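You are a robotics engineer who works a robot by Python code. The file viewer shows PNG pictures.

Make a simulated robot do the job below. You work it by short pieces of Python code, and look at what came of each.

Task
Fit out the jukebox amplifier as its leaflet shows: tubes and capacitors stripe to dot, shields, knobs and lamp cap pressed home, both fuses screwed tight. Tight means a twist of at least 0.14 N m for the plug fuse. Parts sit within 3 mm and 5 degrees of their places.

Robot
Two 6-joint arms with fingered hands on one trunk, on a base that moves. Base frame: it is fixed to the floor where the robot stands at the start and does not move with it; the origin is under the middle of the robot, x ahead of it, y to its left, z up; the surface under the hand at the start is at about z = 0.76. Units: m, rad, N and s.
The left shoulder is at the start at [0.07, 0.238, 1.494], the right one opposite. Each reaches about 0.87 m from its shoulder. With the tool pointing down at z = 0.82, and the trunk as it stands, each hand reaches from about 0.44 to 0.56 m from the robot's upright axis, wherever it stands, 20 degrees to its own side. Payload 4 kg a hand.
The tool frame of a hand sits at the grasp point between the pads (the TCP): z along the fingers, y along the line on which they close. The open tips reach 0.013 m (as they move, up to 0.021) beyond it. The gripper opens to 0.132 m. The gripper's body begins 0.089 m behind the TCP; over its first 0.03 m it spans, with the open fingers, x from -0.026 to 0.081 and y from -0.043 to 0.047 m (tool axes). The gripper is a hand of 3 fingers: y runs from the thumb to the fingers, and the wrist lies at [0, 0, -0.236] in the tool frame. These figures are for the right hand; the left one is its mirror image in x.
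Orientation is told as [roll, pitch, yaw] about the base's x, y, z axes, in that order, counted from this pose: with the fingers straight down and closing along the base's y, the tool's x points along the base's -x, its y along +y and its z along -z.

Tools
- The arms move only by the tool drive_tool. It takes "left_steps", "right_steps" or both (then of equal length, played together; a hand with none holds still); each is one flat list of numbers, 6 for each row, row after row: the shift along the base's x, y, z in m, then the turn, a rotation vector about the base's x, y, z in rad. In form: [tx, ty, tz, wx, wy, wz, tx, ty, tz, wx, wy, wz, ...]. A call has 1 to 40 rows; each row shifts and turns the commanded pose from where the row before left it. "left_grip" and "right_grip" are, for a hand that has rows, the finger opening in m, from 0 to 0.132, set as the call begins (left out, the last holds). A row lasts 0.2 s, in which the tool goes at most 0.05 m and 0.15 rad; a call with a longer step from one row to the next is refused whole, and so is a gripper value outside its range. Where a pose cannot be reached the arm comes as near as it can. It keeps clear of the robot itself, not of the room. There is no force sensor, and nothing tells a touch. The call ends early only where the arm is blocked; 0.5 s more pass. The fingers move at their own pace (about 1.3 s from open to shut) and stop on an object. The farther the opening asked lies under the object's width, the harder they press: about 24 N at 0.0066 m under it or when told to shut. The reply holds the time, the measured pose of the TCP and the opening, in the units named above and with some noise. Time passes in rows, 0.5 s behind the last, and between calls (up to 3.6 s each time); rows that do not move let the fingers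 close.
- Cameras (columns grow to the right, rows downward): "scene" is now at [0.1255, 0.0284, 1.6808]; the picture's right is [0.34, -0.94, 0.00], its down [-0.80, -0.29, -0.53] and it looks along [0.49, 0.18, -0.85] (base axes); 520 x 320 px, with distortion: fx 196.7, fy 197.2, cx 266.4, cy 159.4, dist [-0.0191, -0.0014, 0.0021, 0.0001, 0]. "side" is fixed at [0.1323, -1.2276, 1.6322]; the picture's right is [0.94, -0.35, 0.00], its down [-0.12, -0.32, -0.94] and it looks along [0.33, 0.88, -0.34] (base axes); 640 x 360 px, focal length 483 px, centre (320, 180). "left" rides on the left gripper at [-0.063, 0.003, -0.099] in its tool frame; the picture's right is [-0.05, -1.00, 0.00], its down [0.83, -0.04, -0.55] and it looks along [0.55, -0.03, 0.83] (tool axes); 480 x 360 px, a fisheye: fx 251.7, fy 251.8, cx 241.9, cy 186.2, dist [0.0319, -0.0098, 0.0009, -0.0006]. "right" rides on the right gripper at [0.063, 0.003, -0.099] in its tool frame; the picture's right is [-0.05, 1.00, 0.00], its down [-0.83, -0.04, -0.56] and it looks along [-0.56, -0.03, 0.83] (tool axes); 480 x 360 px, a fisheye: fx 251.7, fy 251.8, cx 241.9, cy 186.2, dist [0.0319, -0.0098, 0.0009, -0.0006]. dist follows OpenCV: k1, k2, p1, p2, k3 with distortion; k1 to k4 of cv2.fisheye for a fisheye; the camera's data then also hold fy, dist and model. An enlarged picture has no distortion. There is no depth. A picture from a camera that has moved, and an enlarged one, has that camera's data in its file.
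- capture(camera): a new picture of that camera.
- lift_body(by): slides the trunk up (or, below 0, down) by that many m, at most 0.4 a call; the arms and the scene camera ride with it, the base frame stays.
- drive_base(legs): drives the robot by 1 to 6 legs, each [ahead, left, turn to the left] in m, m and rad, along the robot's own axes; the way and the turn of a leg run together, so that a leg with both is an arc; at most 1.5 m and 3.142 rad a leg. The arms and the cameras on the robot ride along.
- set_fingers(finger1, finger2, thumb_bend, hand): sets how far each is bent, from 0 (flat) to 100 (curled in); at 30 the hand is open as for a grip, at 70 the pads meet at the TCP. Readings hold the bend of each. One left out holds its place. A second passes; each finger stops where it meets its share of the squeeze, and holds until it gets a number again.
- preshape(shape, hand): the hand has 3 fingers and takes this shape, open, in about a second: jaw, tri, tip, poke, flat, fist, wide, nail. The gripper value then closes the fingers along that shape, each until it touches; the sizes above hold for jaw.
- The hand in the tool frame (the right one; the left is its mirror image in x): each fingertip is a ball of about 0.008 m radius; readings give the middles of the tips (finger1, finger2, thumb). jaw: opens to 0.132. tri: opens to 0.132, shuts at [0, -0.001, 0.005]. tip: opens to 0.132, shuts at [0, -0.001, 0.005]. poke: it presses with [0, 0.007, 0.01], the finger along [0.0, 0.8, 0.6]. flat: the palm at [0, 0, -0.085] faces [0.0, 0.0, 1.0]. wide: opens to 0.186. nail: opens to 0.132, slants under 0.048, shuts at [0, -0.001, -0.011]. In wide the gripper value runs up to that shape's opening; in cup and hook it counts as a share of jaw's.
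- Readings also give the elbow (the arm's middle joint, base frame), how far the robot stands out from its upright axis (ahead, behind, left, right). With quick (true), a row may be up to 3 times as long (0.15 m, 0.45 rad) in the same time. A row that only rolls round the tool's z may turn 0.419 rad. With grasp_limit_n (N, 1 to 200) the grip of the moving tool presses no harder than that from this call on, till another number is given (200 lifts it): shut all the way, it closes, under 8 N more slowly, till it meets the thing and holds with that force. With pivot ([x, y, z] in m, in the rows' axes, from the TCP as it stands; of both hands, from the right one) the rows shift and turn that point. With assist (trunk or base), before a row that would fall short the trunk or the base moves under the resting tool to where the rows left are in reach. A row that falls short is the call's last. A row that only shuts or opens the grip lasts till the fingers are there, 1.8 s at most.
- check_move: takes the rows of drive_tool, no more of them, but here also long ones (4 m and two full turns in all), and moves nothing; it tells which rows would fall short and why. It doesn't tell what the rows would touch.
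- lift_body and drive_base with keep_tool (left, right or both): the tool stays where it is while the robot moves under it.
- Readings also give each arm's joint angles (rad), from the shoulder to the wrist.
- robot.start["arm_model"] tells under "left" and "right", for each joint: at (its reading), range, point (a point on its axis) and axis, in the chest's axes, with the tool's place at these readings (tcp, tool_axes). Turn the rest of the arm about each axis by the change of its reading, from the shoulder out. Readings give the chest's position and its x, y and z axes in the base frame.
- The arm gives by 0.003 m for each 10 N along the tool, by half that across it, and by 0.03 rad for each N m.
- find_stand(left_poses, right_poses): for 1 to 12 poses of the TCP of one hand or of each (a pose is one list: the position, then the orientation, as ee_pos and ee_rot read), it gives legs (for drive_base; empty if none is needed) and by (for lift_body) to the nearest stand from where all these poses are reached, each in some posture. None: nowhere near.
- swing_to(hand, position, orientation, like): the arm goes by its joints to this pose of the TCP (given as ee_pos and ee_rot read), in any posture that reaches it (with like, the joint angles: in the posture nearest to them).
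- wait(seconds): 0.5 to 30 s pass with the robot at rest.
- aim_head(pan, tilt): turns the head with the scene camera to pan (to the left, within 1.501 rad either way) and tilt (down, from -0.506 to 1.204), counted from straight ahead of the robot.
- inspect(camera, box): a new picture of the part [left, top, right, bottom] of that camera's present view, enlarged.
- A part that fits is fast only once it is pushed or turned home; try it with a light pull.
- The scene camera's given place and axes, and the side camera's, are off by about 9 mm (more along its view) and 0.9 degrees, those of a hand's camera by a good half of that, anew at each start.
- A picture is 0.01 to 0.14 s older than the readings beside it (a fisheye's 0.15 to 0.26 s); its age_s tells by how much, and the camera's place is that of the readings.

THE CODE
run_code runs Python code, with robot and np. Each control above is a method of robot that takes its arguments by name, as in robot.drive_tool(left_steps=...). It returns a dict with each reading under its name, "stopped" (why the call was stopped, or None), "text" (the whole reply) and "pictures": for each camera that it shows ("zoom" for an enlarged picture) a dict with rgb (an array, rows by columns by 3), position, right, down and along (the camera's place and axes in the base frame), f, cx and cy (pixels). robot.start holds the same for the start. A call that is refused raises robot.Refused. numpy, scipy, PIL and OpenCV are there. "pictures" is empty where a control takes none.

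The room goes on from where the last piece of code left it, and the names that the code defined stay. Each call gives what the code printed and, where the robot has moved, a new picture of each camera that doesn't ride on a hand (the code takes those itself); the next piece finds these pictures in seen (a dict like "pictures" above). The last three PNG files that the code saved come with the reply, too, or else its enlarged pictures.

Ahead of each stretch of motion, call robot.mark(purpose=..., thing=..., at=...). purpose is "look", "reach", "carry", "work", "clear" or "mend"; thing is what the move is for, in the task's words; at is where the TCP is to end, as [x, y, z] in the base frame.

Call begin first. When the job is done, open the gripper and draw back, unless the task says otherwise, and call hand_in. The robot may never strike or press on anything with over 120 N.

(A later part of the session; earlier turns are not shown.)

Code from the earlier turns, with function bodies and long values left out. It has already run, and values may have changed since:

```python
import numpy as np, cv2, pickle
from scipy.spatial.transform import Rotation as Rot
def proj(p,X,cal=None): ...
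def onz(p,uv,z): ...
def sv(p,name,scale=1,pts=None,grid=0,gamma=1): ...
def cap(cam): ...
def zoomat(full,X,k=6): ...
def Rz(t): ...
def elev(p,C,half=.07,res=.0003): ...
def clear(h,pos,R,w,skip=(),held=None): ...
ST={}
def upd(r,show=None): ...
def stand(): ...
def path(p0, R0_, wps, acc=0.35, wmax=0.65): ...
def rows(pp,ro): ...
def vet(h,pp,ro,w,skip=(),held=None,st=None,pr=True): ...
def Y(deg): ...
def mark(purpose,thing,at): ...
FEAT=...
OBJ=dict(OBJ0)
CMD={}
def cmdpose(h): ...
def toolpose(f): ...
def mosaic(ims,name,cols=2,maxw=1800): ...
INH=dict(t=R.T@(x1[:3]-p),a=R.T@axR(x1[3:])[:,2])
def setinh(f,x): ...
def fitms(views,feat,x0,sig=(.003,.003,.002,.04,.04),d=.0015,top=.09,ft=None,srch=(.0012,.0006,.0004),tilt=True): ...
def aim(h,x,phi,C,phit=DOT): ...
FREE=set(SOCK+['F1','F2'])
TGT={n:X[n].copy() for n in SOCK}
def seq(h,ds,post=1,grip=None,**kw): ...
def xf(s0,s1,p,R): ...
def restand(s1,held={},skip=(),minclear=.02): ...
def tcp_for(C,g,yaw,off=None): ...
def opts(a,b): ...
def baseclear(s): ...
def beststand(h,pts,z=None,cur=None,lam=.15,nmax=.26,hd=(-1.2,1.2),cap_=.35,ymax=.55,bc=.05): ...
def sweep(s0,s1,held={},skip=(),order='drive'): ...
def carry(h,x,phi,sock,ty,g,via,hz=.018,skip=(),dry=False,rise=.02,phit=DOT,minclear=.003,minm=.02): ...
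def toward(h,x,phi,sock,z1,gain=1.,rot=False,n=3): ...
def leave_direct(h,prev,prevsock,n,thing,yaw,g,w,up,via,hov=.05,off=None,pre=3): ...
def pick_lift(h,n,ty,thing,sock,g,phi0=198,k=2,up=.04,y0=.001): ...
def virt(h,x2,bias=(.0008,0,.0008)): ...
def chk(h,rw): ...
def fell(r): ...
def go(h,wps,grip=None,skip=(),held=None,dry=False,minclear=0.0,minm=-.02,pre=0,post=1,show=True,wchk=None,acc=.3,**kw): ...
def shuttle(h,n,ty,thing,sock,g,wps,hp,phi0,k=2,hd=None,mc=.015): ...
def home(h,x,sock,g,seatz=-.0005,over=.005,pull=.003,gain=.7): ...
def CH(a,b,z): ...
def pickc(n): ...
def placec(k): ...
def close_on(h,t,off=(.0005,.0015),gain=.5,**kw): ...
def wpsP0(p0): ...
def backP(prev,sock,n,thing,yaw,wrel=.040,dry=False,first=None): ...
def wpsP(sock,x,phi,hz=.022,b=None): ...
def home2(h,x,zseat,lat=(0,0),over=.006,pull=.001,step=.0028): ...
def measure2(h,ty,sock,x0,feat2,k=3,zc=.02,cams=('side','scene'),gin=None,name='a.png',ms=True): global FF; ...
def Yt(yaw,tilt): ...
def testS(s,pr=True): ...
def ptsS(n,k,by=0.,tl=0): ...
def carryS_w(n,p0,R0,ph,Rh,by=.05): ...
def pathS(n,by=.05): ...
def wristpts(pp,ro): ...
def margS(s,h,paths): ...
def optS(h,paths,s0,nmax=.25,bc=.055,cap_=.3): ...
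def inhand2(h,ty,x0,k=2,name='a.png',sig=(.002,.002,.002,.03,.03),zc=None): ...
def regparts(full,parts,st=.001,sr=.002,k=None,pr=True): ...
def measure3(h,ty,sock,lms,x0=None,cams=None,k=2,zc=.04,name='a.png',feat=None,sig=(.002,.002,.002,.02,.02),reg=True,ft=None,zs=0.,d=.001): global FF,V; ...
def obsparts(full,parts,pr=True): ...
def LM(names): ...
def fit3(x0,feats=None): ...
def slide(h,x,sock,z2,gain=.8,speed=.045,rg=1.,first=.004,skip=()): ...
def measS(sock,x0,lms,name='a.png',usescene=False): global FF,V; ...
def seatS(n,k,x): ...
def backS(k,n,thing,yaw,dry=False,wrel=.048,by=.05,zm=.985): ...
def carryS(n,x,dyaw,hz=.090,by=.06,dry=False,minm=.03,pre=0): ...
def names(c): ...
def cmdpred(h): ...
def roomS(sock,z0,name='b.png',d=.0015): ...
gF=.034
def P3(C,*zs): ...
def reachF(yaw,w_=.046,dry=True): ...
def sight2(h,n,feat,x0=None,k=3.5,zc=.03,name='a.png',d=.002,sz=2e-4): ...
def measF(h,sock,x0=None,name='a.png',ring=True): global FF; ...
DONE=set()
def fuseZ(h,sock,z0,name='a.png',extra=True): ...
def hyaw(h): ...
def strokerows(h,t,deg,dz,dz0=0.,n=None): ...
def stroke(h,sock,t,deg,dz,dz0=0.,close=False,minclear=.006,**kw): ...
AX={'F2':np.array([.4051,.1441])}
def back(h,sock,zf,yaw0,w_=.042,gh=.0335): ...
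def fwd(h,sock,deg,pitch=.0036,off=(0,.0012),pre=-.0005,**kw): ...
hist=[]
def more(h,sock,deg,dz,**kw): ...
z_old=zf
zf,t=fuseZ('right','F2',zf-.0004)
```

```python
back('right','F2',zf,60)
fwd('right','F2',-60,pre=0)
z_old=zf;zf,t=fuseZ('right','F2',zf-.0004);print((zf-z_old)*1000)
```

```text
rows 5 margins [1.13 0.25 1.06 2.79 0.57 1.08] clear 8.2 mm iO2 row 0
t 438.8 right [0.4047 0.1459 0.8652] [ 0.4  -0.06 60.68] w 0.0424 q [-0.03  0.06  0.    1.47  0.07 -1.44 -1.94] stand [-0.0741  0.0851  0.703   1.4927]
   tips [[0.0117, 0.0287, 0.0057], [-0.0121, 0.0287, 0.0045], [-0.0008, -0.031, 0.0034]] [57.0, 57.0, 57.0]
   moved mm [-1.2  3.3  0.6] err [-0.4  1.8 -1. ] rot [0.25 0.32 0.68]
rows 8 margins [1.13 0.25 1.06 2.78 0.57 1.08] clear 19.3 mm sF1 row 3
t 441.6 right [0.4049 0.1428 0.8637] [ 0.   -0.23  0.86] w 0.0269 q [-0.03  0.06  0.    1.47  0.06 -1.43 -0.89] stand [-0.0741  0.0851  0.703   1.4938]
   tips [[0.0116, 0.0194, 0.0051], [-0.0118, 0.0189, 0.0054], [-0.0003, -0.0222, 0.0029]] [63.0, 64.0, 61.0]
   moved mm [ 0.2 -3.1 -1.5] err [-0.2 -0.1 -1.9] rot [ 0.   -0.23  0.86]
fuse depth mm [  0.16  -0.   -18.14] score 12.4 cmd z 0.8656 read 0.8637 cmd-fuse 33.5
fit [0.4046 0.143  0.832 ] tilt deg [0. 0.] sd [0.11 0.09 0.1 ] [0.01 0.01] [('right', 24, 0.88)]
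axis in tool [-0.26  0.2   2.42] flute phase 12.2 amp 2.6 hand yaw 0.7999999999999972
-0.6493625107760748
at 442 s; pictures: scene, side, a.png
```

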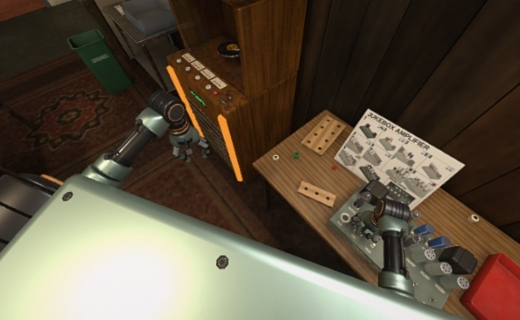

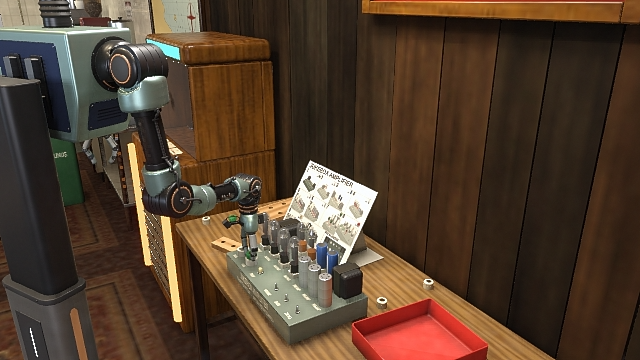

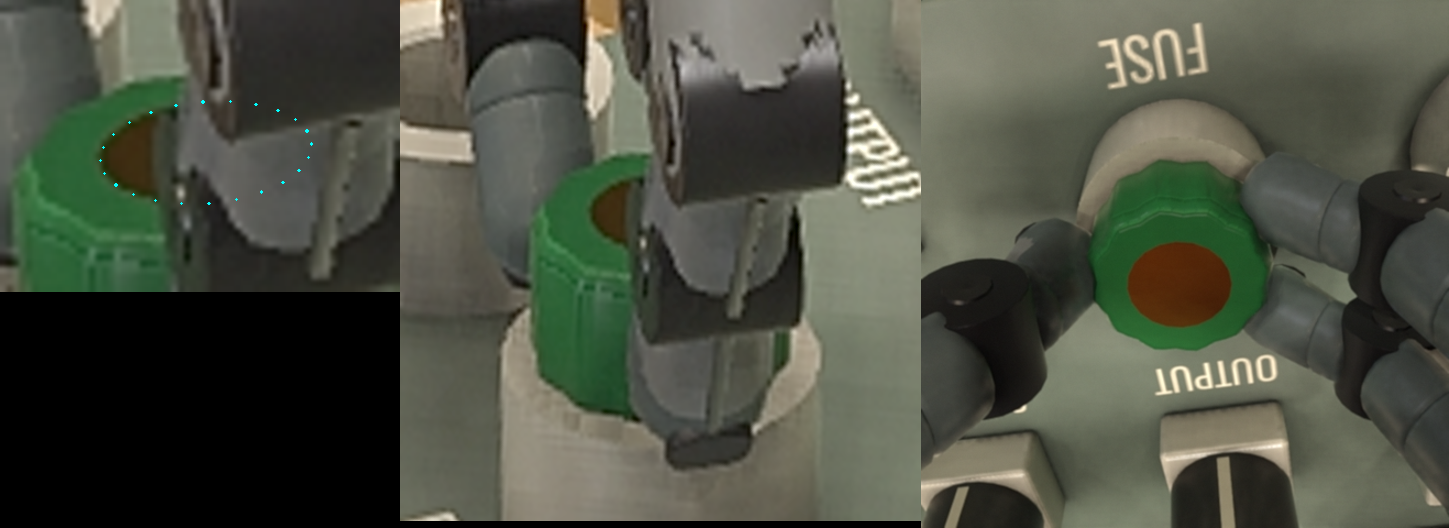

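```python
more('right','F2',-22,0.)
z_old=zf;zf,t=fuseZ('right','F2',zf);print((zf-z_old)*1000)
```

```text
rows 3 margins [1.13 0.25 1.06 2.78 0.57 2.12] clear 19.1 mm sF1 row 2
t 442.5 right [0.4045 0.1426 0.8635] [  0.11  -0.29 -21.26] w 0.0268 q [-0.04  0.06  0.    1.47  0.06 -1.43 -0.5 ] stand [-0.0741  0.0851  0.703   1.4938]
   tips [[0.0116, 0.0194, 0.0051], [-0.0118, 0.0189, 0.0054], [-0.0003, -0.0222, 0.0029]] [63.0, 63.0, 61.0]
   moved mm [-0.4 -0.2 -0.2] err [-0.2 -0.4 -2.1] rot [ 0.   -0.31  0.74]
fuse depth mm [ -0.02  -0.   -18.21] score 10.8 cmd z 0.8656 read 0.8635 cmd-fuse 33.6
fit [0.4058 0.1424 0.832 ] tilt deg [-0. -0.] sd [0.1  0.07 0.1 ] [0.01 0.01] [('right', 24, 1.0)]
axis in tool [-0.65  0.29  3.14] flute phase 21.0 amp 1.7 hand yaw -21.400000000000006
-0.06985281070426286
at 442 s; pictures: scene, side, a.png
```

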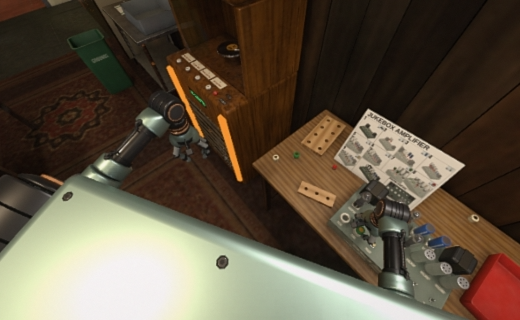

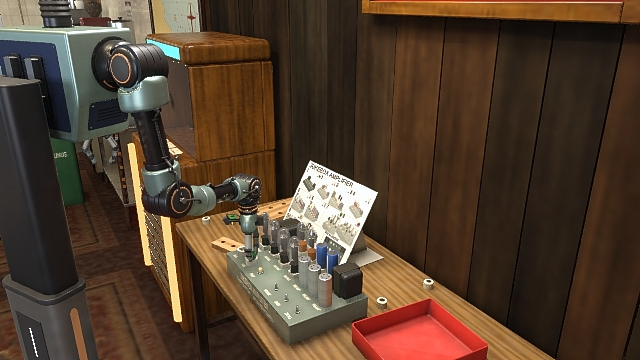

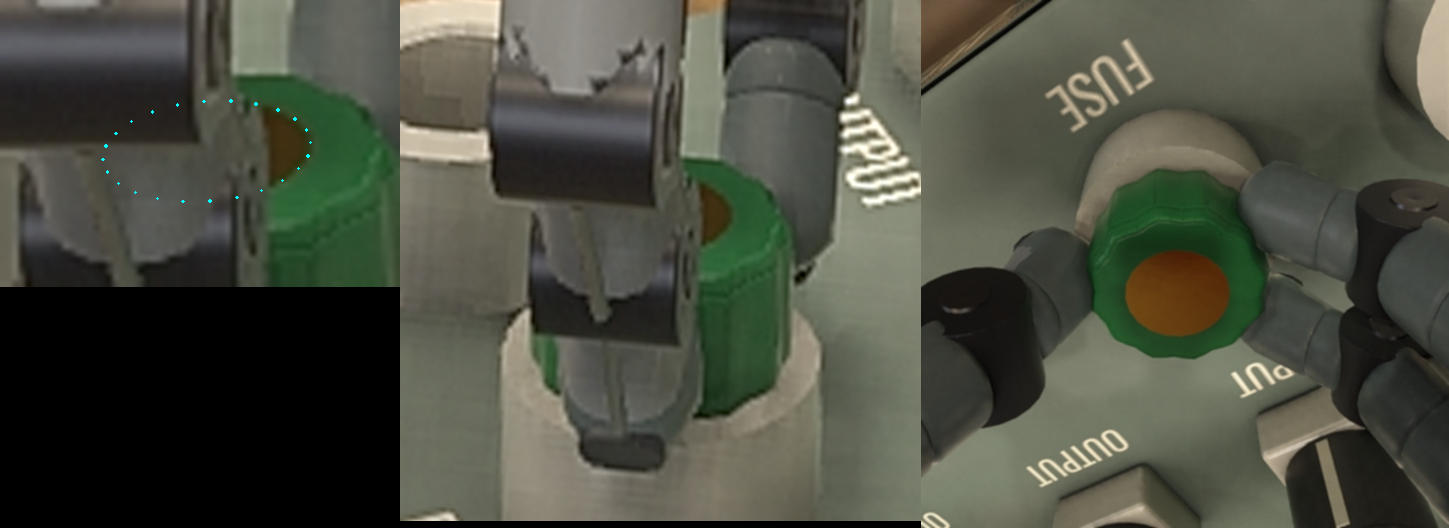

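```python
more('right','F2',-22,0.)
z_old=zf;zf,t=fuseZ('right','F2',zf);print((zf-z_old)*1000)
```

```text
rows 3 margins [1.13 0.25 1.06 2.78 0.57 2.51] clear 10.4 mm iO2 row 3
t 443.4 right [0.4044 0.1442 0.8647] [  0.23  -0.52 -43.37] w 0.0262 q [-0.03  0.06  0.    1.47  0.05 -1.43 -0.12] stand [-0.0741  0.0851  0.703   1.4939]
   tips [[0.0116, 0.0194, 0.0051], [-0.0118, 0.0189, 0.0054], [-0.0003, -0.0222, 0.0029]] [63.0, 63.0, 62.0]
   moved mm [-0.1  1.6  1.2] err [ 0.1  1.  -0.9] rot [-0.19 -0.53  0.63]
fuse depth mm [ -0.08   0.   -18.49] score 16.8 cmd z 0.8656 read 0.8647 cmd-fuse 33.9
fit [0.4054 0.1435 0.8317] tilt deg [-0. -0.] sd [0.09 0.09 0.1 ] [0.01 0.01] [('right', 24, 1.0)]
axis in tool [-1.    0.46  3.66] flute phase 27.6 amp 3.4 hand yaw -43.4
-0.28078859813096546
at 443 s; pictures: scene, side, a.png
```

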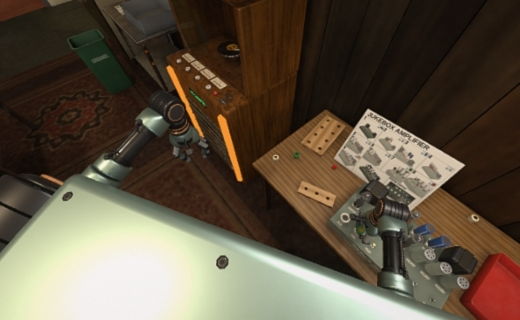

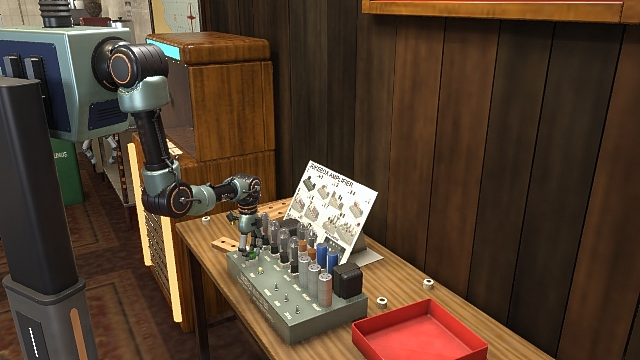

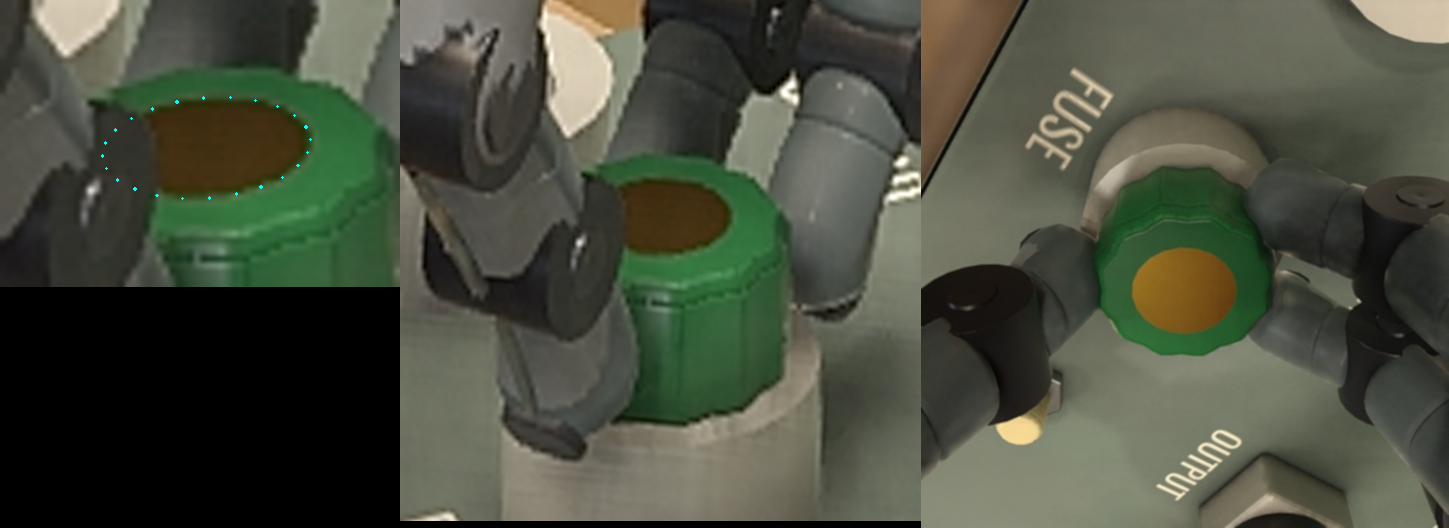

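```python
back('right','F2',zf,76,gh=.0345)
fwd('right','F2',-50,pre=0)
z_old=zf;zf,t=fuseZ('right','F2',zf-.0002);print((zf-z_old)*1000)
```

```text
rows 6 margins [1.13 0.25 1.06 2.79 0.57 0.8 ] clear 8.2 mm iO2 row 0
t 446.4 right [0.4047 0.1443 0.8642] [ 0.17 -0.11 76.95] w 0.0424 q [-0.03  0.06  0.    1.47  0.07 -1.44 -2.22] stand [-0.0741  0.0851  0.703   1.4939]
   tips [[0.0122, 0.0291, 0.0052], [-0.0126, 0.0286, 0.0054], [-0.0001, -0.0302, 0.0036]] [57.0, 57.0, 57.0]
   moved mm [ 0.3  0.1 -0.5] err [-0.4  0.2 -2. ] rot [0.15 0.14 0.95]
rows 6 margins [1.13 0.25 1.06 2.78 0.57 0.8 ] clear 11.5 mm iO2 row 0
t 448.9 right [0.4032 0.142  0.864 ] [ 0.34 -0.23 26.93] w 0.0258 q [-0.04  0.07  0.    1.47  0.08 -1.43 -1.35] stand [-0.0742  0.0851  0.703   1.4939]
   tips [[0.0123, 0.0188, 0.0041], [-0.0116, 0.02, 0.0058], [0.0002, -0.021, 0.003]] [65.0, 63.0, 62.0]
   moved mm [-1.5 -2.3 -0.2] err [-2.4 -1.  -1.7] rot [ 0.41 -0.05  0.93]
fuse depth mm [  0.18  -0.   -18.71] score 17.7 cmd z 0.8657 read 0.864 cmd-fuse 34.2
fit [0.4059 0.1425 0.8314] tilt deg [-0.  0.] sd [0.09 0.07 0.1 ] [0.01 0.01] [('right', 24, 1.0)]
axis in tool [-3.19  0.67  4.07] flute phase 9.2 amp 1.5 hand yaw 26.900000000000006
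-0.2209730765199147
at 449 s; pictures: scene, side, a.png
```

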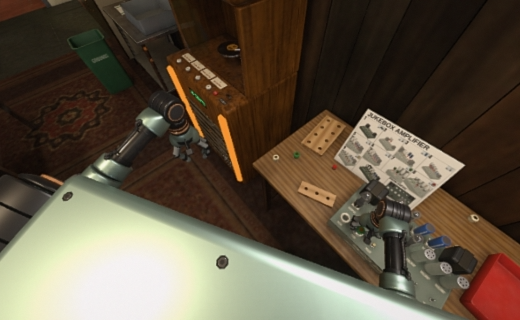

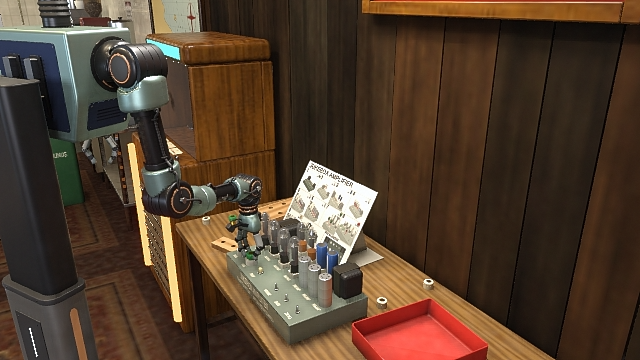

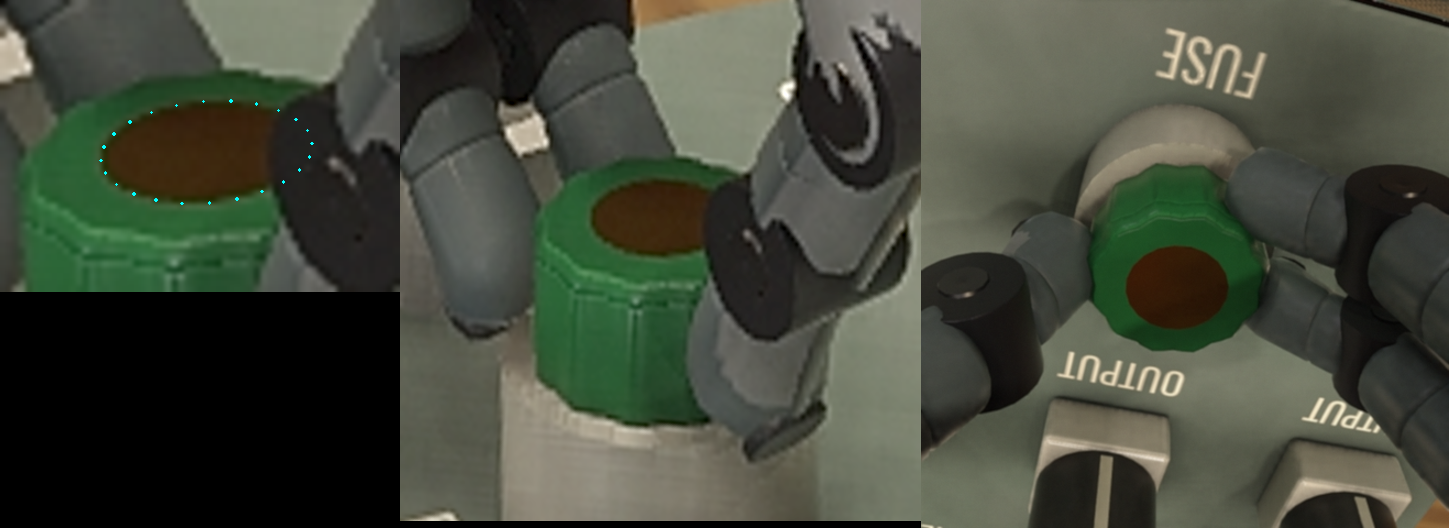

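```python
p_,R_=CMD['right'];t_=R_.T@(np.r_[AX['F2'],p_[2]]-p_)
rw,pp,ro=strokerows('right',t_[:2],-16,0.,n=3)
seq('right',[((0,0,0),1)]+rw,post=1,grip=0.0,grasp_limit_n=21)
z_old=zf;zf,t=fuseZ('right','F2',zf);print((zf-z_old)*1000)
```

```text
t 450.2 right [0.4007 0.1407 0.8635] [ 0.23  0.06 11.57] w 0.0251 q [-0.04  0.06  0.    1.47  0.07 -1.43 -1.08] stand [-0.0742  0.085   0.703   1.4936]
   tips [[0.0115, 0.0148, 0.0039], [-0.0118, 0.0221, 0.0054], [0.0002, -0.021, 0.003]] [67.0, 62.0, 62.0]
   moved mm [-2.5 -1.3 -0.5] err [-4.6 -2.2 -2.2] rot [0.21 0.1  1.57]
fuse depth mm [  0.13  -0.   -18.74] score 14.2 cmd z 0.8657 read 0.8635 cmd-fuse 34.3
fit [0.4062 0.1425 0.8314] tilt deg [-0.  0.] sd [0.12 0.09 0.1 ] [0.01 0.01] [('right', 24, 1.0)]
axis in tool [-5.65  0.7   2.87] flute phase 7.6 amp 2.6 hand yaw 11.5
-0.0352856496033116
at 450 s; pictures: scene, side, a.png
```

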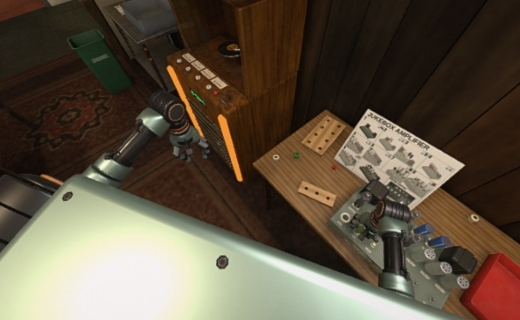

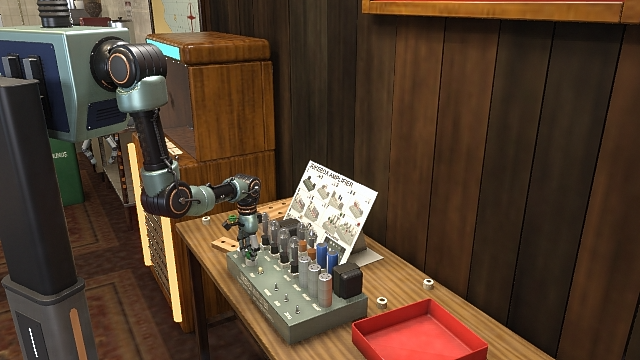

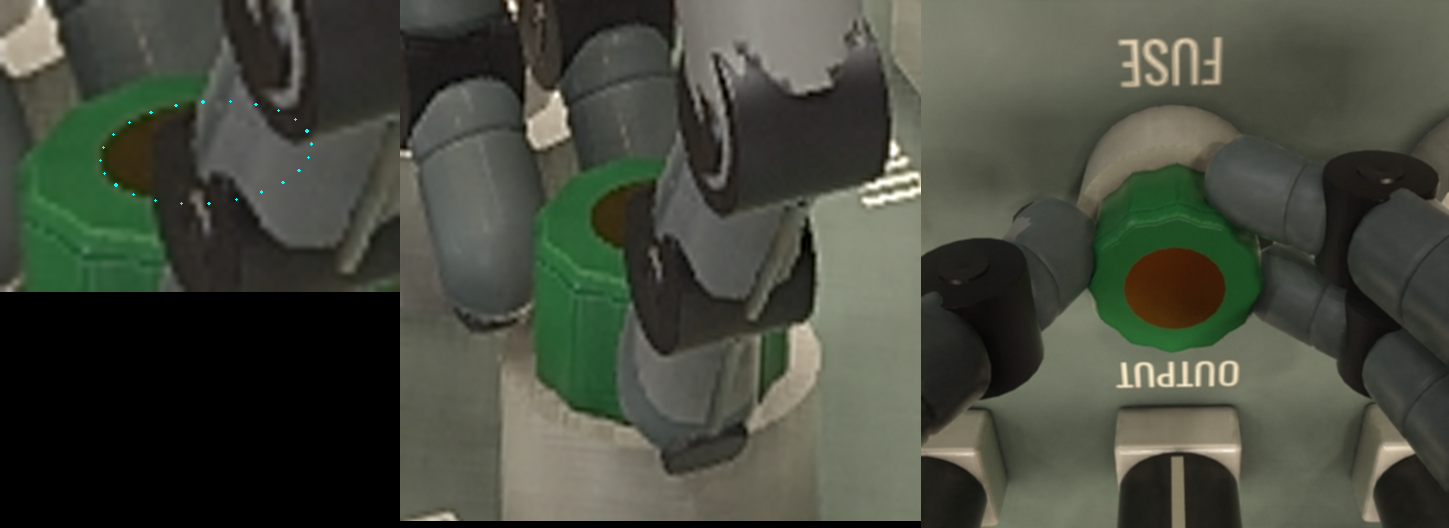

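```python
OBJ.pop('fuseR');OBJ['iF2']=('F',TGT['F2']+[0,0,-.0187]);DONE.add('F2');FREE.discard('F2')
A=P3(OBJ['fuseL'][1],.793,.85)+P3(TGT['F1'],.864,.92)+[np.array([.39,.40,.90])];B=P3(OBJ['lamp'][1],.775,.84)+P3(TGT['L'],.85,.91)+[CH(-105,250,.92),np.array([.47,.38,.88])]
Kk=P3(OBJ['knobL'][1],.78,.83)+P3(TGT['K1'],.855,.92)+[CH(-110,250,.92),np.array([.35,.45,.88])]
for nm,pts in [('A',A),('AB',A+B),('B',B),('K',Kk),('BK',B+Kk),('ABK',A+B+Kk)]:
    print(nm,beststand('left',pts,hd=(-1.5,.3),z=1.494,cur=stand(),lam=.15,cap_=.25),beststand('left',pts,hd=(-1.5,.3),cur=stand(),lam=.15,cap_=.25))
```

```text
A (array([-0.01 ,  0.124, -0.483,  1.494]), np.float64(0.25)) (array([-0.051,  0.097, -0.361,  1.446]), np.float64(0.25))
AB (array([-0.026,  0.188, -0.795,  1.494]), np.float64(0.162)) (array([-0.052,  0.174, -0.728,  1.466]), np.float64(0.164))
B (array([-0.015,  0.196, -0.915,  1.494]), np.float64(0.25)) (array([-0.026,  0.157, -0.818,  1.473]), np.float64(0.25))
K (array([-0.107,  0.202, -0.823,  1.494]), np.float64(0.17)) (array([-0.133,  0.181, -0.767,  1.472]), np.float64(0.173))
BK (array([-0.045,  0.194, -0.809,  1.494]), np.float64(0.064)) (array([-0.057,  0.197, -0.796,  1.485]), np.float64(0.065))
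ABK (array([-0.045,  0.194, -0.809,  1.494]), np.float64(0.064)) (array([-0.057,  0.197, -0.796,  1.484]), np.float64(0.065))
at 450 s; pictures: none, as the robot has not moved
```

```python
def go2(plan,pre=0,post=0,dry=False,minclear=.004,minm=.03,**kw):
    rw={};end={}
    for h,(w,gr,skip,held) in plan.items():
        pp,ro=path(*CMD[h],w,.3);m,c=vet(h,pp,ro,ST[h+'_gripper_width'] if gr is None or held else gr,skip,held);ok=chk(h,rows(pp,ro)[:40])
        assert dry or (c>=minclear and m>=minm and ok),'vet failed'
        rw[h]=np.r_[np.zeros((pre if not isinstance(pre,dict) else pre.get(h,0),6)),rows(pp,ro)];end[h]=(pp[-1].copy(),ro[-1].as_matrix())
    if dry: return end
    n=max(len(r) for r in rw.values())+post;assert n<=40;a={}
    for h in plan:
        a[h+'_steps']=[float(q) for q in np.r_[rw[h],np.zeros((n-len(rw[h]),6))].ravel()]
        if plan[h][1] is not None: a[h+'_grip']=float(plan[h][1])
    r=robot.drive_tool(**a,**kw);upd(r);CMD.update(end)
    if fell(r):
        print(r['text'])
        for h in plan: CMD[h]=cmdpose(h)
        raise RuntimeError('fell short')
    return r
X2=np.array([-.026,.188,-.795,1.494]);s=stand()
pgL=tcp_for(OBJ['fuseL'][1],gF,-114,off=(.0003,.0015))
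pl,Rl=xf(X2,s,np.r_[pgL[:2]+[0,-.01],.865],Y(-114));pl[2]=.865
pr_=np.r_[s[:2]+Rz(s[2])[:2,:2]@[.36,-.40],1.04];p0=CMD['right'][0]
plan={'right':([(p0+[0,0,.03],None,.09),(p0+[-.005,0,.13],None,.18,.03),(pr_,Y(np.degrees(s[2])-10),.18)],.044,('iF2','sF2','chassis'),None),
      'left':([(np.r_[s[:2]+Rz(s[2])[:2,:2]@[.25,.53],.92],None,.2,.06),(pl,Rl,.18)],.048,(),None)}
end=go2(plan,dry=True);sv2=dict(CMD);CMD.update(end);print(sweep(s,X2),end);CMD.update(sv2)
```

```text
rows 12 margins [0.93 0.25 0.53 2.05 0.15 1.91] clear 16.1 mm sF1 row 0
rows 19 margins [0.06 0.19 0.56 1.32 0.11 2.29] clear 92.0 mm table row 19
  base clear 241 mm
  sweep left 57 mm fuseL
  sweep right 74 mm iO4
0.05696063208689386 {'right': (array([0.459 , 0.0126, 1.04  ]), array([[-0.8636, -0.5042, -0.    ],
       [-0.5042,  0.8636, -0.    ],
       [ 0.    , -0.    , -1.    ]])), 'left': (array([-0.4461,  0.5656,  0.865 ]), array([[-0.8815,  0.4721,  0.    ],
       [ 0.4721,  0.8815,  0.    ],
       [ 0.    ,  0.    , -1.    ]]))}
at 450 s; pictures: scene, side
```

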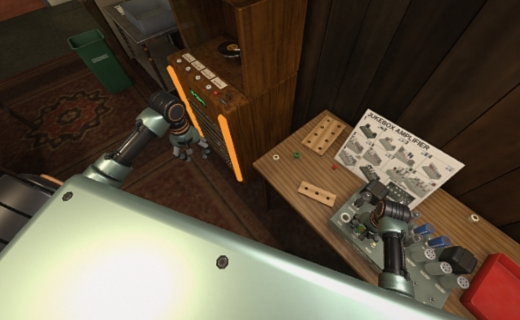

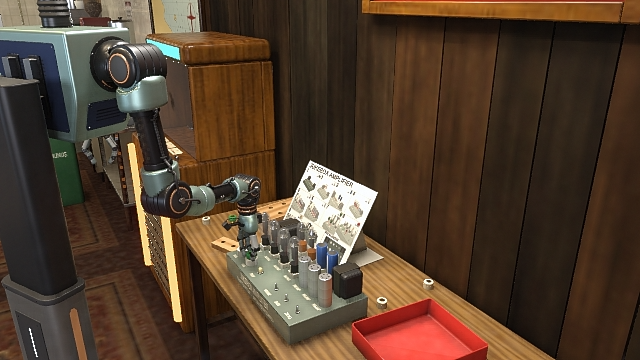

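```python
fs=cap('scene');SBs=np.array([.2456,-.344,1.252,1.494])
for uv in [(84,52),(60,110),(0,192),(100,35)]:
    P=onz(fs,np.array(uv,float),.76);print(uv,xf(stand(),SBs,P,np.eye(3))[0].round(2))
for uv,z_ in [((95,30),.6),((110,90),0.),((207,135),0.),((240,180),0.)]: print(uv,onz(fs,np.array(uv,float),z_).round(2))
P=np.array([[-.446,.566,z_] for z_ in(0,.4,.76,.865)]);print(proj(fs,P))
```

```text
(84, 52) [-1.42  1.48  0.76]
(60, 110) [-1.2   0.74  0.76]
(0, 192) [-1.18  0.14  0.76]
(100, 35) [-1.42  1.78  0.76]
(95, 30) [-0.5   3.39  0.6 ]
(110, 90) [-0.74  3.14  0.  ]
(207, 135) [0.11 1.7  0.  ]
(240, 180) [0.18 1.02 0.  ]
[[193.1559 265.0489]
 [170.5037 259.9054]
 [134.8759 251.6834]
 [119.2263 248.0161]]
at 450 s; pictures: none, as the robot has not moved
```

```python
mark('clear','right fuse',pr_)
go2(plan,pre={'right':3},grasp_limit_n=200)
mark('reach','left fuse',pgL)
restand(X2,minclear=.03)
go('left',[(pgL+[0,0,.038],Y(-114),.1)],post=2,minclear=.01)
x,p,R,f,t=sight2('left','fuseL',FEAT['Ft'])
F={c:cap(c) for c in('side','scene')};C=TGT['F2']+[0,0,.005]
mosaic([sv(elev(zoomat(F['side'],C,6),C,.03,.0001),None,1,gamma=.8),sv(zoomat(F['scene'],CH(-40,100,.86),4),None,1.7)],'b.png',2)
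```

```text
rows 12 margins [0.93 0.25 0.53 2.05 0.15 1.91] clear 16.1 mm sF1 row 0
rows 19 margins [0.06 0.19 0.56 1.32 0.11 2.29] clear 92.0 mm table row 19
  base clear 241 mm
  sweep left 57 mm fuseL
  sweep right 75 mm iO4
stand [-0.0247  0.182  -0.755   1.4939] wanted [-0.026  0.188 -0.795  1.494]
t 458.8 left [0.4109 0.6149 0.8665] [  -0.17   -0.23 -111.55] w 0.048 q [-1.09  1.04  0.    1.3   1.61 -0.41 -0.26] stand [-0.0247  0.182  -0.755   1.4939]
   tips [[-0.0123, 0.0326, 0.0053], [0.0119, 0.0321, 0.0051], [0.0001, -0.0328, 0.0033]] [56.0, 56.0, 56.0]
t 458.8 right [-0.0374 -0.3456  1.0381] [  0.17  -0.11 -52.6 ] w 0.0428 q [-0.24  0.83  0.    2.    0.81 -1.63 -1.09] stand [-0.0247  0.182  -0.755   1.4939]
   tips [[0.012, 0.0301, 0.0048], [-0.0116, 0.0301, 0.0044], [0.0001, -0.0314, 0.0052]] [56.0, 57.0, 57.0]
rows 4 margins [0.06 0.33 0.69 1.25 0.11 2.62] clear 26.7 mm fuseL row 4
t 460.1 left [0.4255 0.6037 0.8308] [  -0.34   -0.52 -113.9 ] w 0.048 q [-0.85  0.89  0.    1.12  1.49 -0.55 -0.38] stand [-0.0247  0.182  -0.753   1.4939]
   tips [[-0.0123, 0.0326, 0.0053], [0.0119, 0.0321, 0.0051], [0.0001, -0.0328, 0.0033]] [56.0, 56.0, 56.0]
   err mm [-0.8 -0.1 -0.7] rot deg [-0.33  0.52  0.09]
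fit [0.4285 0.6047 0.7594] tilt deg [-0.  0.] sd [0.07 0.1  0.19] [0.01 0.01] [('left', 24, 1.0)]
part in tool [ 0.98  2.46 71.38] tool [0.4265 0.6052 0.8308] cmd [0.4263 0.6038 0.8315]
at 460 s; pictures: scene, side, a.png, b.png
```

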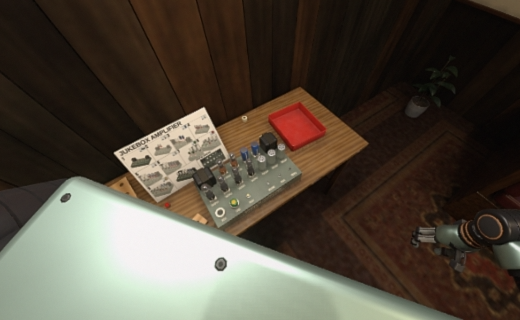

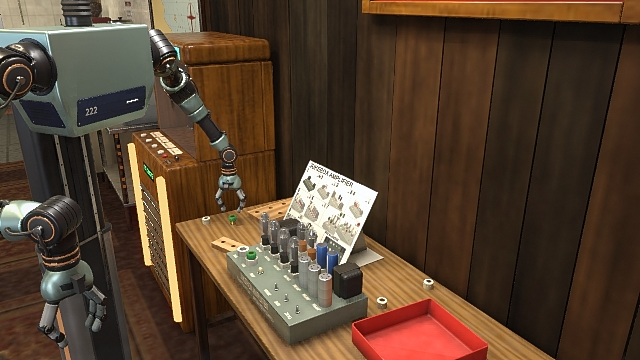

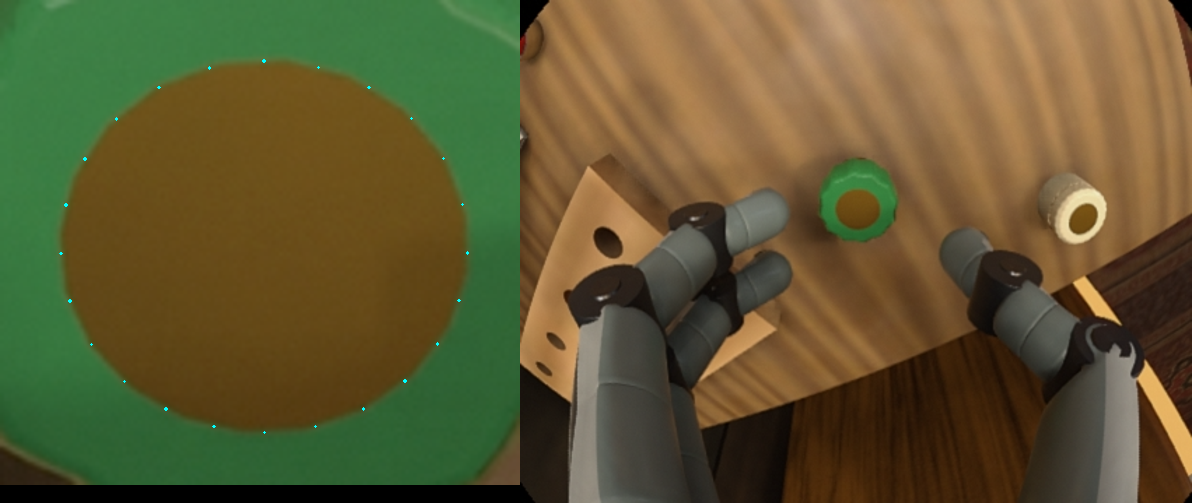

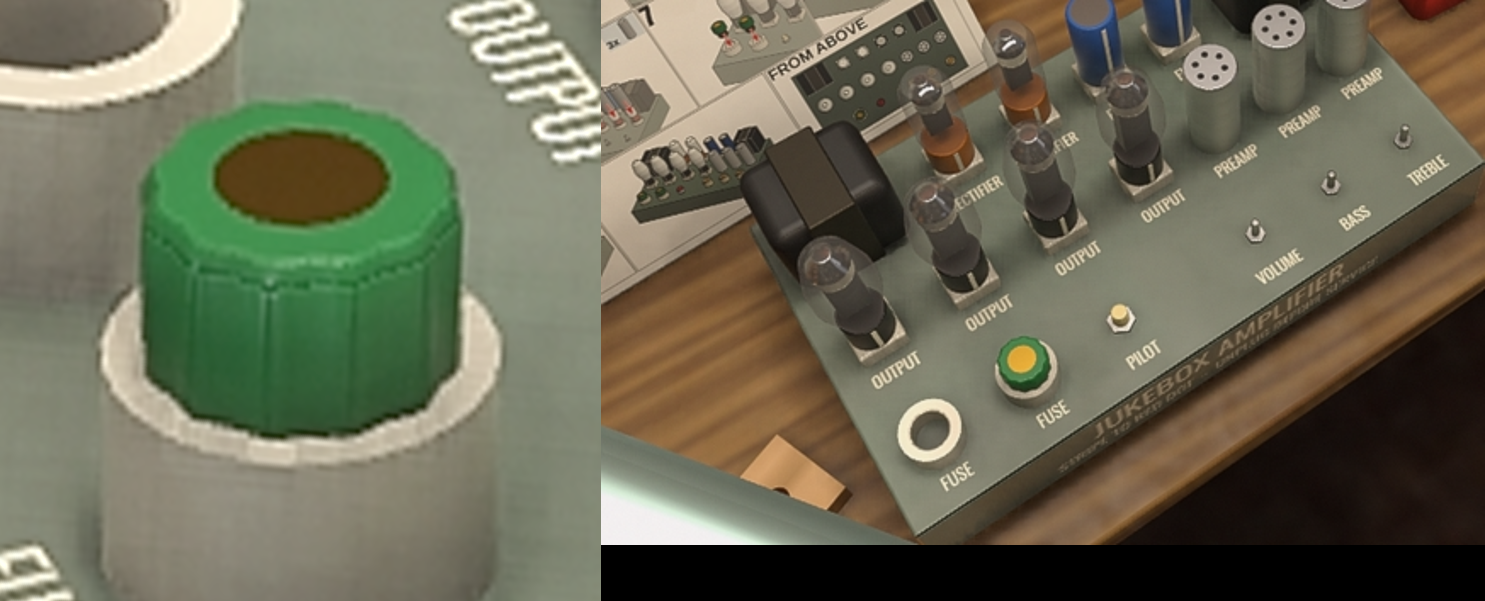

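```python
print(' '.join('%d:%.0f/%.0f'%(y,*[clear('left',np.r_[TGT['F1'][:2],.872],Y(y),w_,skip=('sF1','chassis'))[0]*1000 for w_ in(.026,.042)]) for y in list(range(-100,-125,-4))+list(range(-226,-250,-4))))
d=R@np.r_[t[0]-.0003,t[1]-.0016,0]*.8;d[2]=-(CMD['left'][0][2]-(.7595+gF))
go('left',[(CMD['left'][0]+d,None,.05)],skip=('fuseL','table'),post=2)
x,p,R,f,t=sight2('left','fuseL',FEAT['Ft'],x,k=3,name='b.png')
assert abs(t[0])<.0025 and abs(t[1]-.0016)<.0025
seq('left',[((0,0,0),5)],post=0,grip=0.0,grasp_limit_n=200)
mark('carry','left fuse',TGT['F1']+[0,0,.026])
f=cap('left');z=zoomat(f,x[:3]+[0,0,.03],3)
x,ims=fitms([z],FEAT['Ft']+FEAT['F'][3:],np.r_[x[:3]+[0,0,.001],0,0],sig=(.002,.002,.001,.015,.015),d=.001);setinh(f,x);mosaic(ims+[sv(f,None,1.4)],'a.png',2)
```

```text
-100:2/-1 -104:3/0 -108:5/3 -112:7/5 -116:10/8 -120:12/11 -124:15/15 -226:18/16 -230:15/13 -234:12/10 -238:9/7 -242:7/4 -246:5/2
rows 5 margins [0.3  0.46 0.39 1.39 0.24 2.44] clear 47.2 mm rack row 5
t 462.2 left [0.4278 0.604  0.7935] [  -0.34   -0.52 -113.9 ] w 0.048 q [-0.64  0.78  0.    0.89  1.46 -0.61 -0.56] stand [-0.0247  0.182  -0.753   1.494 ]
   tips [[-0.0123, 0.0326, 0.0053], [0.0119, 0.0321, 0.0051], [0.0001, -0.0328, 0.0033]] [56.0, 56.0, 56.0]
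   err mm [ 0.7 -0.1  0. ] rot deg [-0.33  0.52  0.09]
fit [0.4282 0.6041 0.7596] tilt deg [ 0. -0.] sd [0.08 0.14 0.19] [0.01 0.01] [('left', 24, 1.0)]
part in tool [ 1.31  1.46 34.49] tool [0.4267 0.6036 0.7941] cmd [0.4271 0.6041 0.7935]
t 464.4 left [0.428  0.6038 0.7933] [  -0.34   -0.52 -113.9 ] w 0.0255 q [-0.64  0.78  0.    0.89  1.46 -0.61 -0.56] stand [-0.0247  0.182  -0.753   1.494 ]
   tips [[-0.0115, 0.0206, 0.0049], [0.0122, 0.0212, 0.0051], [0.0002, -0.0187, 0.0031]] [62.0, 62.0, 63.0]
   moved mm [ 0.2 -0.2 -0.2] err [ 0.9 -0.3 -0.2] rot [-0.33  0.52  0.09]
fit [0.4285 0.6034 0.7599] tilt deg [0.36 0.21] sd [0.29 0.38 0.39] [0.7  0.57] [('left', 22, 0.95)]
in hand [ 1.01  1.84 34.14] [-0.74 -0.06]
at 464 s; pictures: scene, side, b.png, a.png
```

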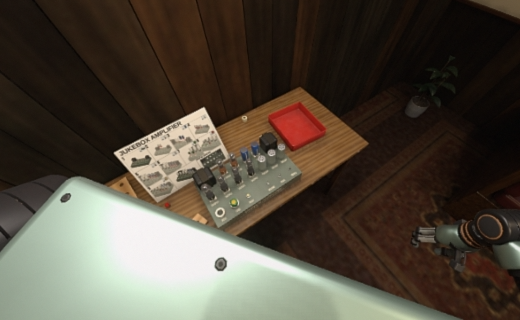

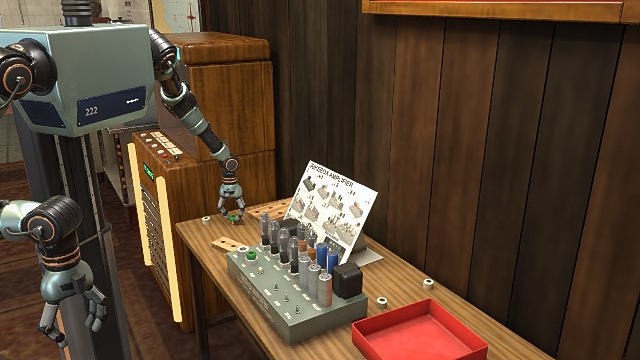

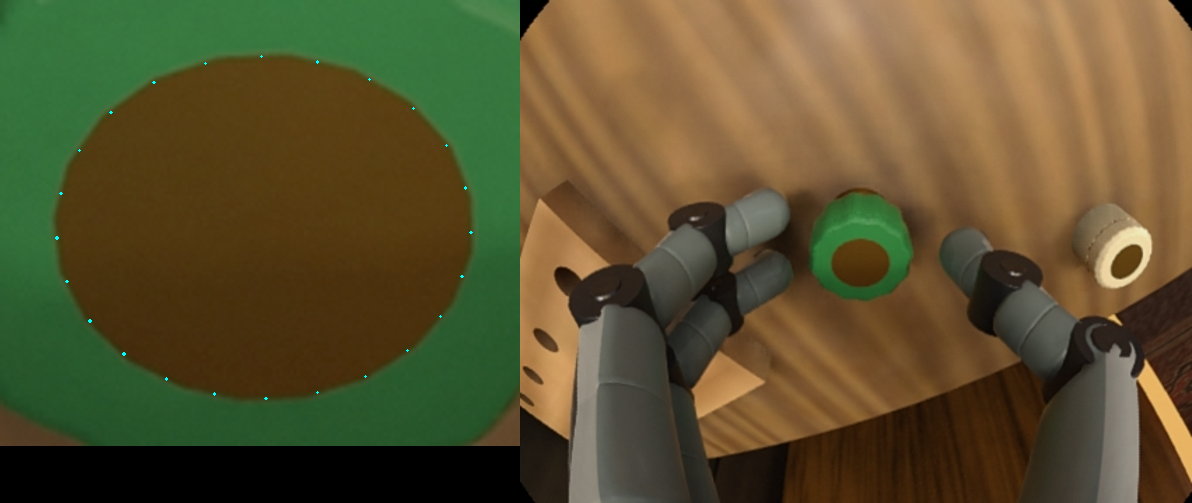

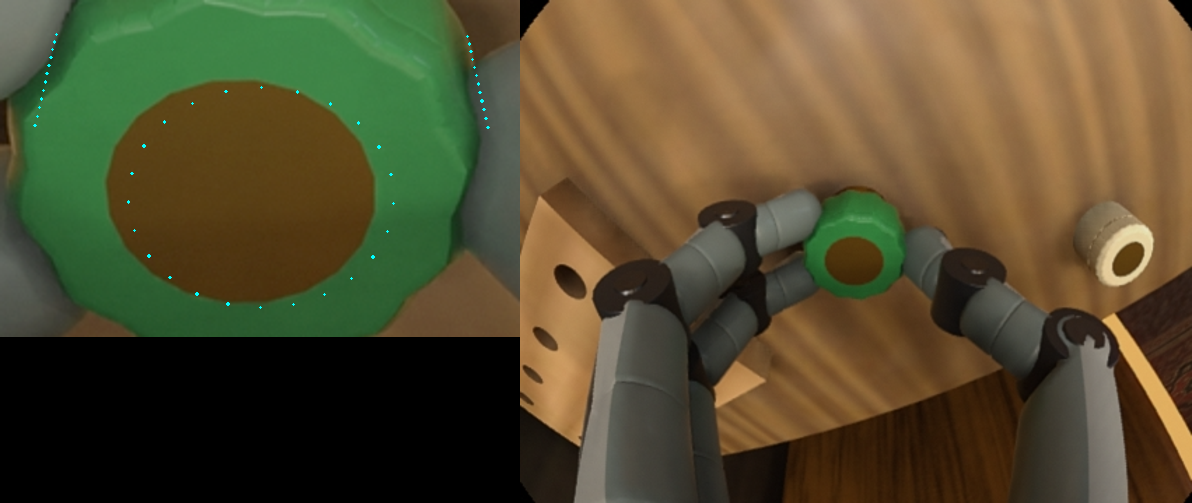

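```python
xt,_=fitms([z],FEAT['Ft'],np.r_[x[:3],0,0],sig=(.003,.003,3e-4,1e-4,1e-4),tilt=False,d=.0015);p,R=toolpose(f);tt=R.T@(xt[:3]+[0,0,.036]-p);print('top in tool',tt*1000)
INH.update(t=np.array([tt[0],(tt[1]+.0015)/2,tt[2]+.036]),a=np.array([0,(tt[1]-.0015)/2/.036,-1.]))
xv=cmdpred('left');ph,Rh=aim('left',xv,0.,TGT['F1']+[0,0,.007],-4.);p0=CMD['left'][0]
w=[(p0+[0,0,.012],None,.05),(p0+[-.005,-.02,.05],None,.15,.02),(np.array([.365,.33,.915]),Rh,.2,.06),(ph+[-.022,.004,.022],None,.17,.012),(ph+[0,0,.01],None,.08,.005),(ph,None,.05)]
go('left',w,skip=('fuseL','table','sF1'),held=('F',gF-.008),post=2,minclear=.007,minm=.03)
x=measF('left','F1')
```

```text
fit [0.4297 0.6022 0.76  ] tilt deg [0. 0.] sd [0.09 0.18 0.26] [0.01 0.01] [('left', 24, 0.92)]
top in tool [ 0.0277  3.1712 -2.0519]
rows 17 margins [0.13 0.36 0.39 1.42 0.21 2.36] clear 15.1 mm iO1 row 17
t 468.3 left [0.3886 0.2124 0.8911] [   1.03   -0.23 -118.09] w 0.0255 q [-0.42  0.26  0.    1.87  0.23 -1.42  0.34] stand [-0.0247  0.182  -0.753   1.4938]
   tips [[-0.0115, 0.0206, 0.0049], [0.0122, 0.0212, 0.0051], [0.0002, -0.0187, 0.0031]] [62.0, 62.0, 63.0]
   err mm [-0.9 -1.4  0. ] rot deg [-0.06  0.37 -0.09]
 reg left 1 [ 2.13  0.28  0.39  0.1  -0.31 -0.11] rms 0.08
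left own(-0.1,-0.1|0.93)
 reg left 1 [ 2.18  0.33  0.41  0.11 -0.31 -0.1 ] rms 0.09
fit [0.3912 0.2113 0.8581] tilt deg [0.63 2.47] sd [0.15 0.43 0.19] [0.54 0.25] [('left', 22, 0.73), ('side', 65, 0.8)]
in hand [-0.11  0.84 33.97] [0.45 3.43]
OFF mm [-1.07 -1.09  7.9 ] tilt [0.63 2.47] hand z 0.8911 0.8911
at 468 s; pictures: scene, side, a.png
```

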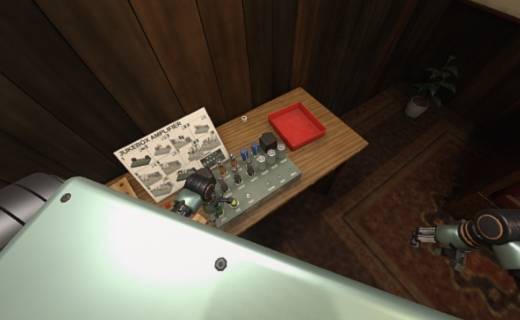

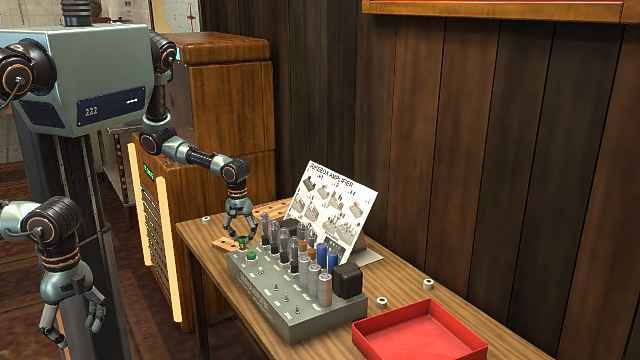

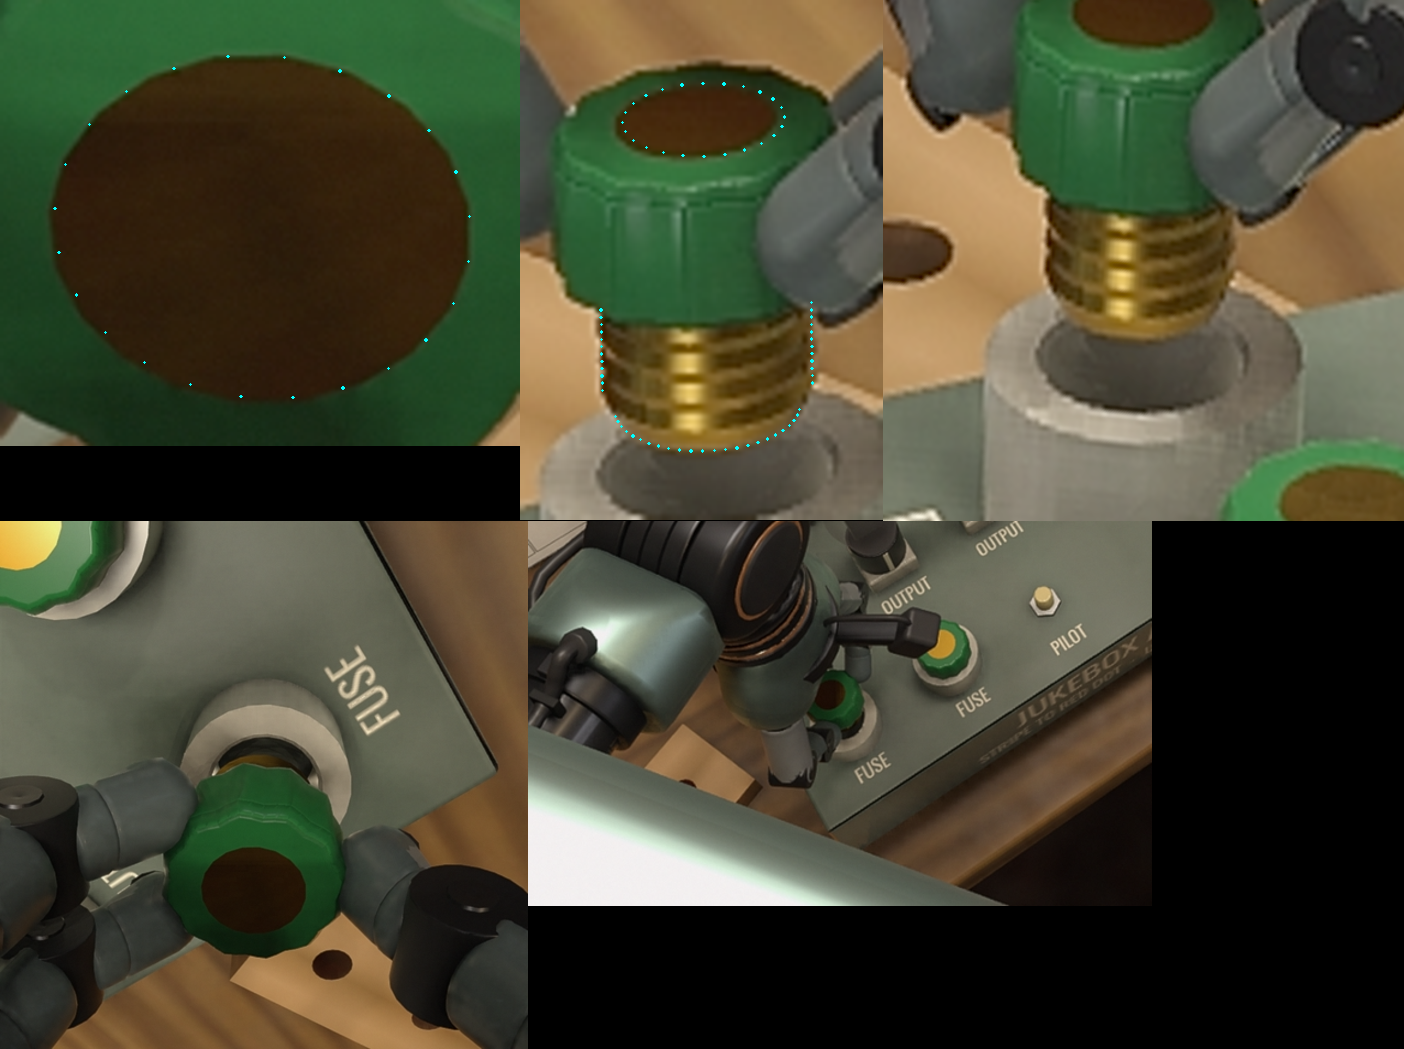

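```python
x=np.r_[TGT['F1']+[-.0008,-.001,.0079],np.radians(.3),np.radians(.9)]
C=TGT['F1']+[-.0002,-.0002,.004];p1_,R1_=aim('left',x,None,C);p0,Rc=CMD['left']
seq('left',[(np.r_[p1_-p0,Rot.from_matrix(R1_@Rc.T).as_rotvec()],1),((0,0,-.0144),6)])
zf,t=fuseZ('left','F1',-.008)
```

```text
t 470.0 left [0.39   0.214  0.8747] [   2.01   -0.17 -117.91] w 0.0254 q [-0.42  0.24  0.    1.82  0.22 -1.35  0.33] stand [-0.0247  0.182  -0.753   1.4943]
   tips [[-0.0115, 0.0206, 0.0049], [0.0122, 0.0212, 0.0051], [0.0005, -0.0192, 0.0037]] [63.0, 62.0, 63.0]
   moved mm [  1.4   1.6 -16.4] err [ 0.4 -0.8  2. ] rot [-0.17  0.38  0.08]
fuse depth mm [-0.    0.   -7.95] score 22.4 cmd z 0.8727 read 0.8747 cmd-fuse 30.5
fit [0.3914 0.212  0.8422] tilt deg [-0.  0.] sd [0.08 0.09 0.1 ] [0.01 0.01] [('left', 24, 1.0)]
axis in tool [-0.51  2.59  3.66] flute phase 12.8 amp 1.8 hand yaw -118.1
at 470 s; pictures: scene, side, a.png
```

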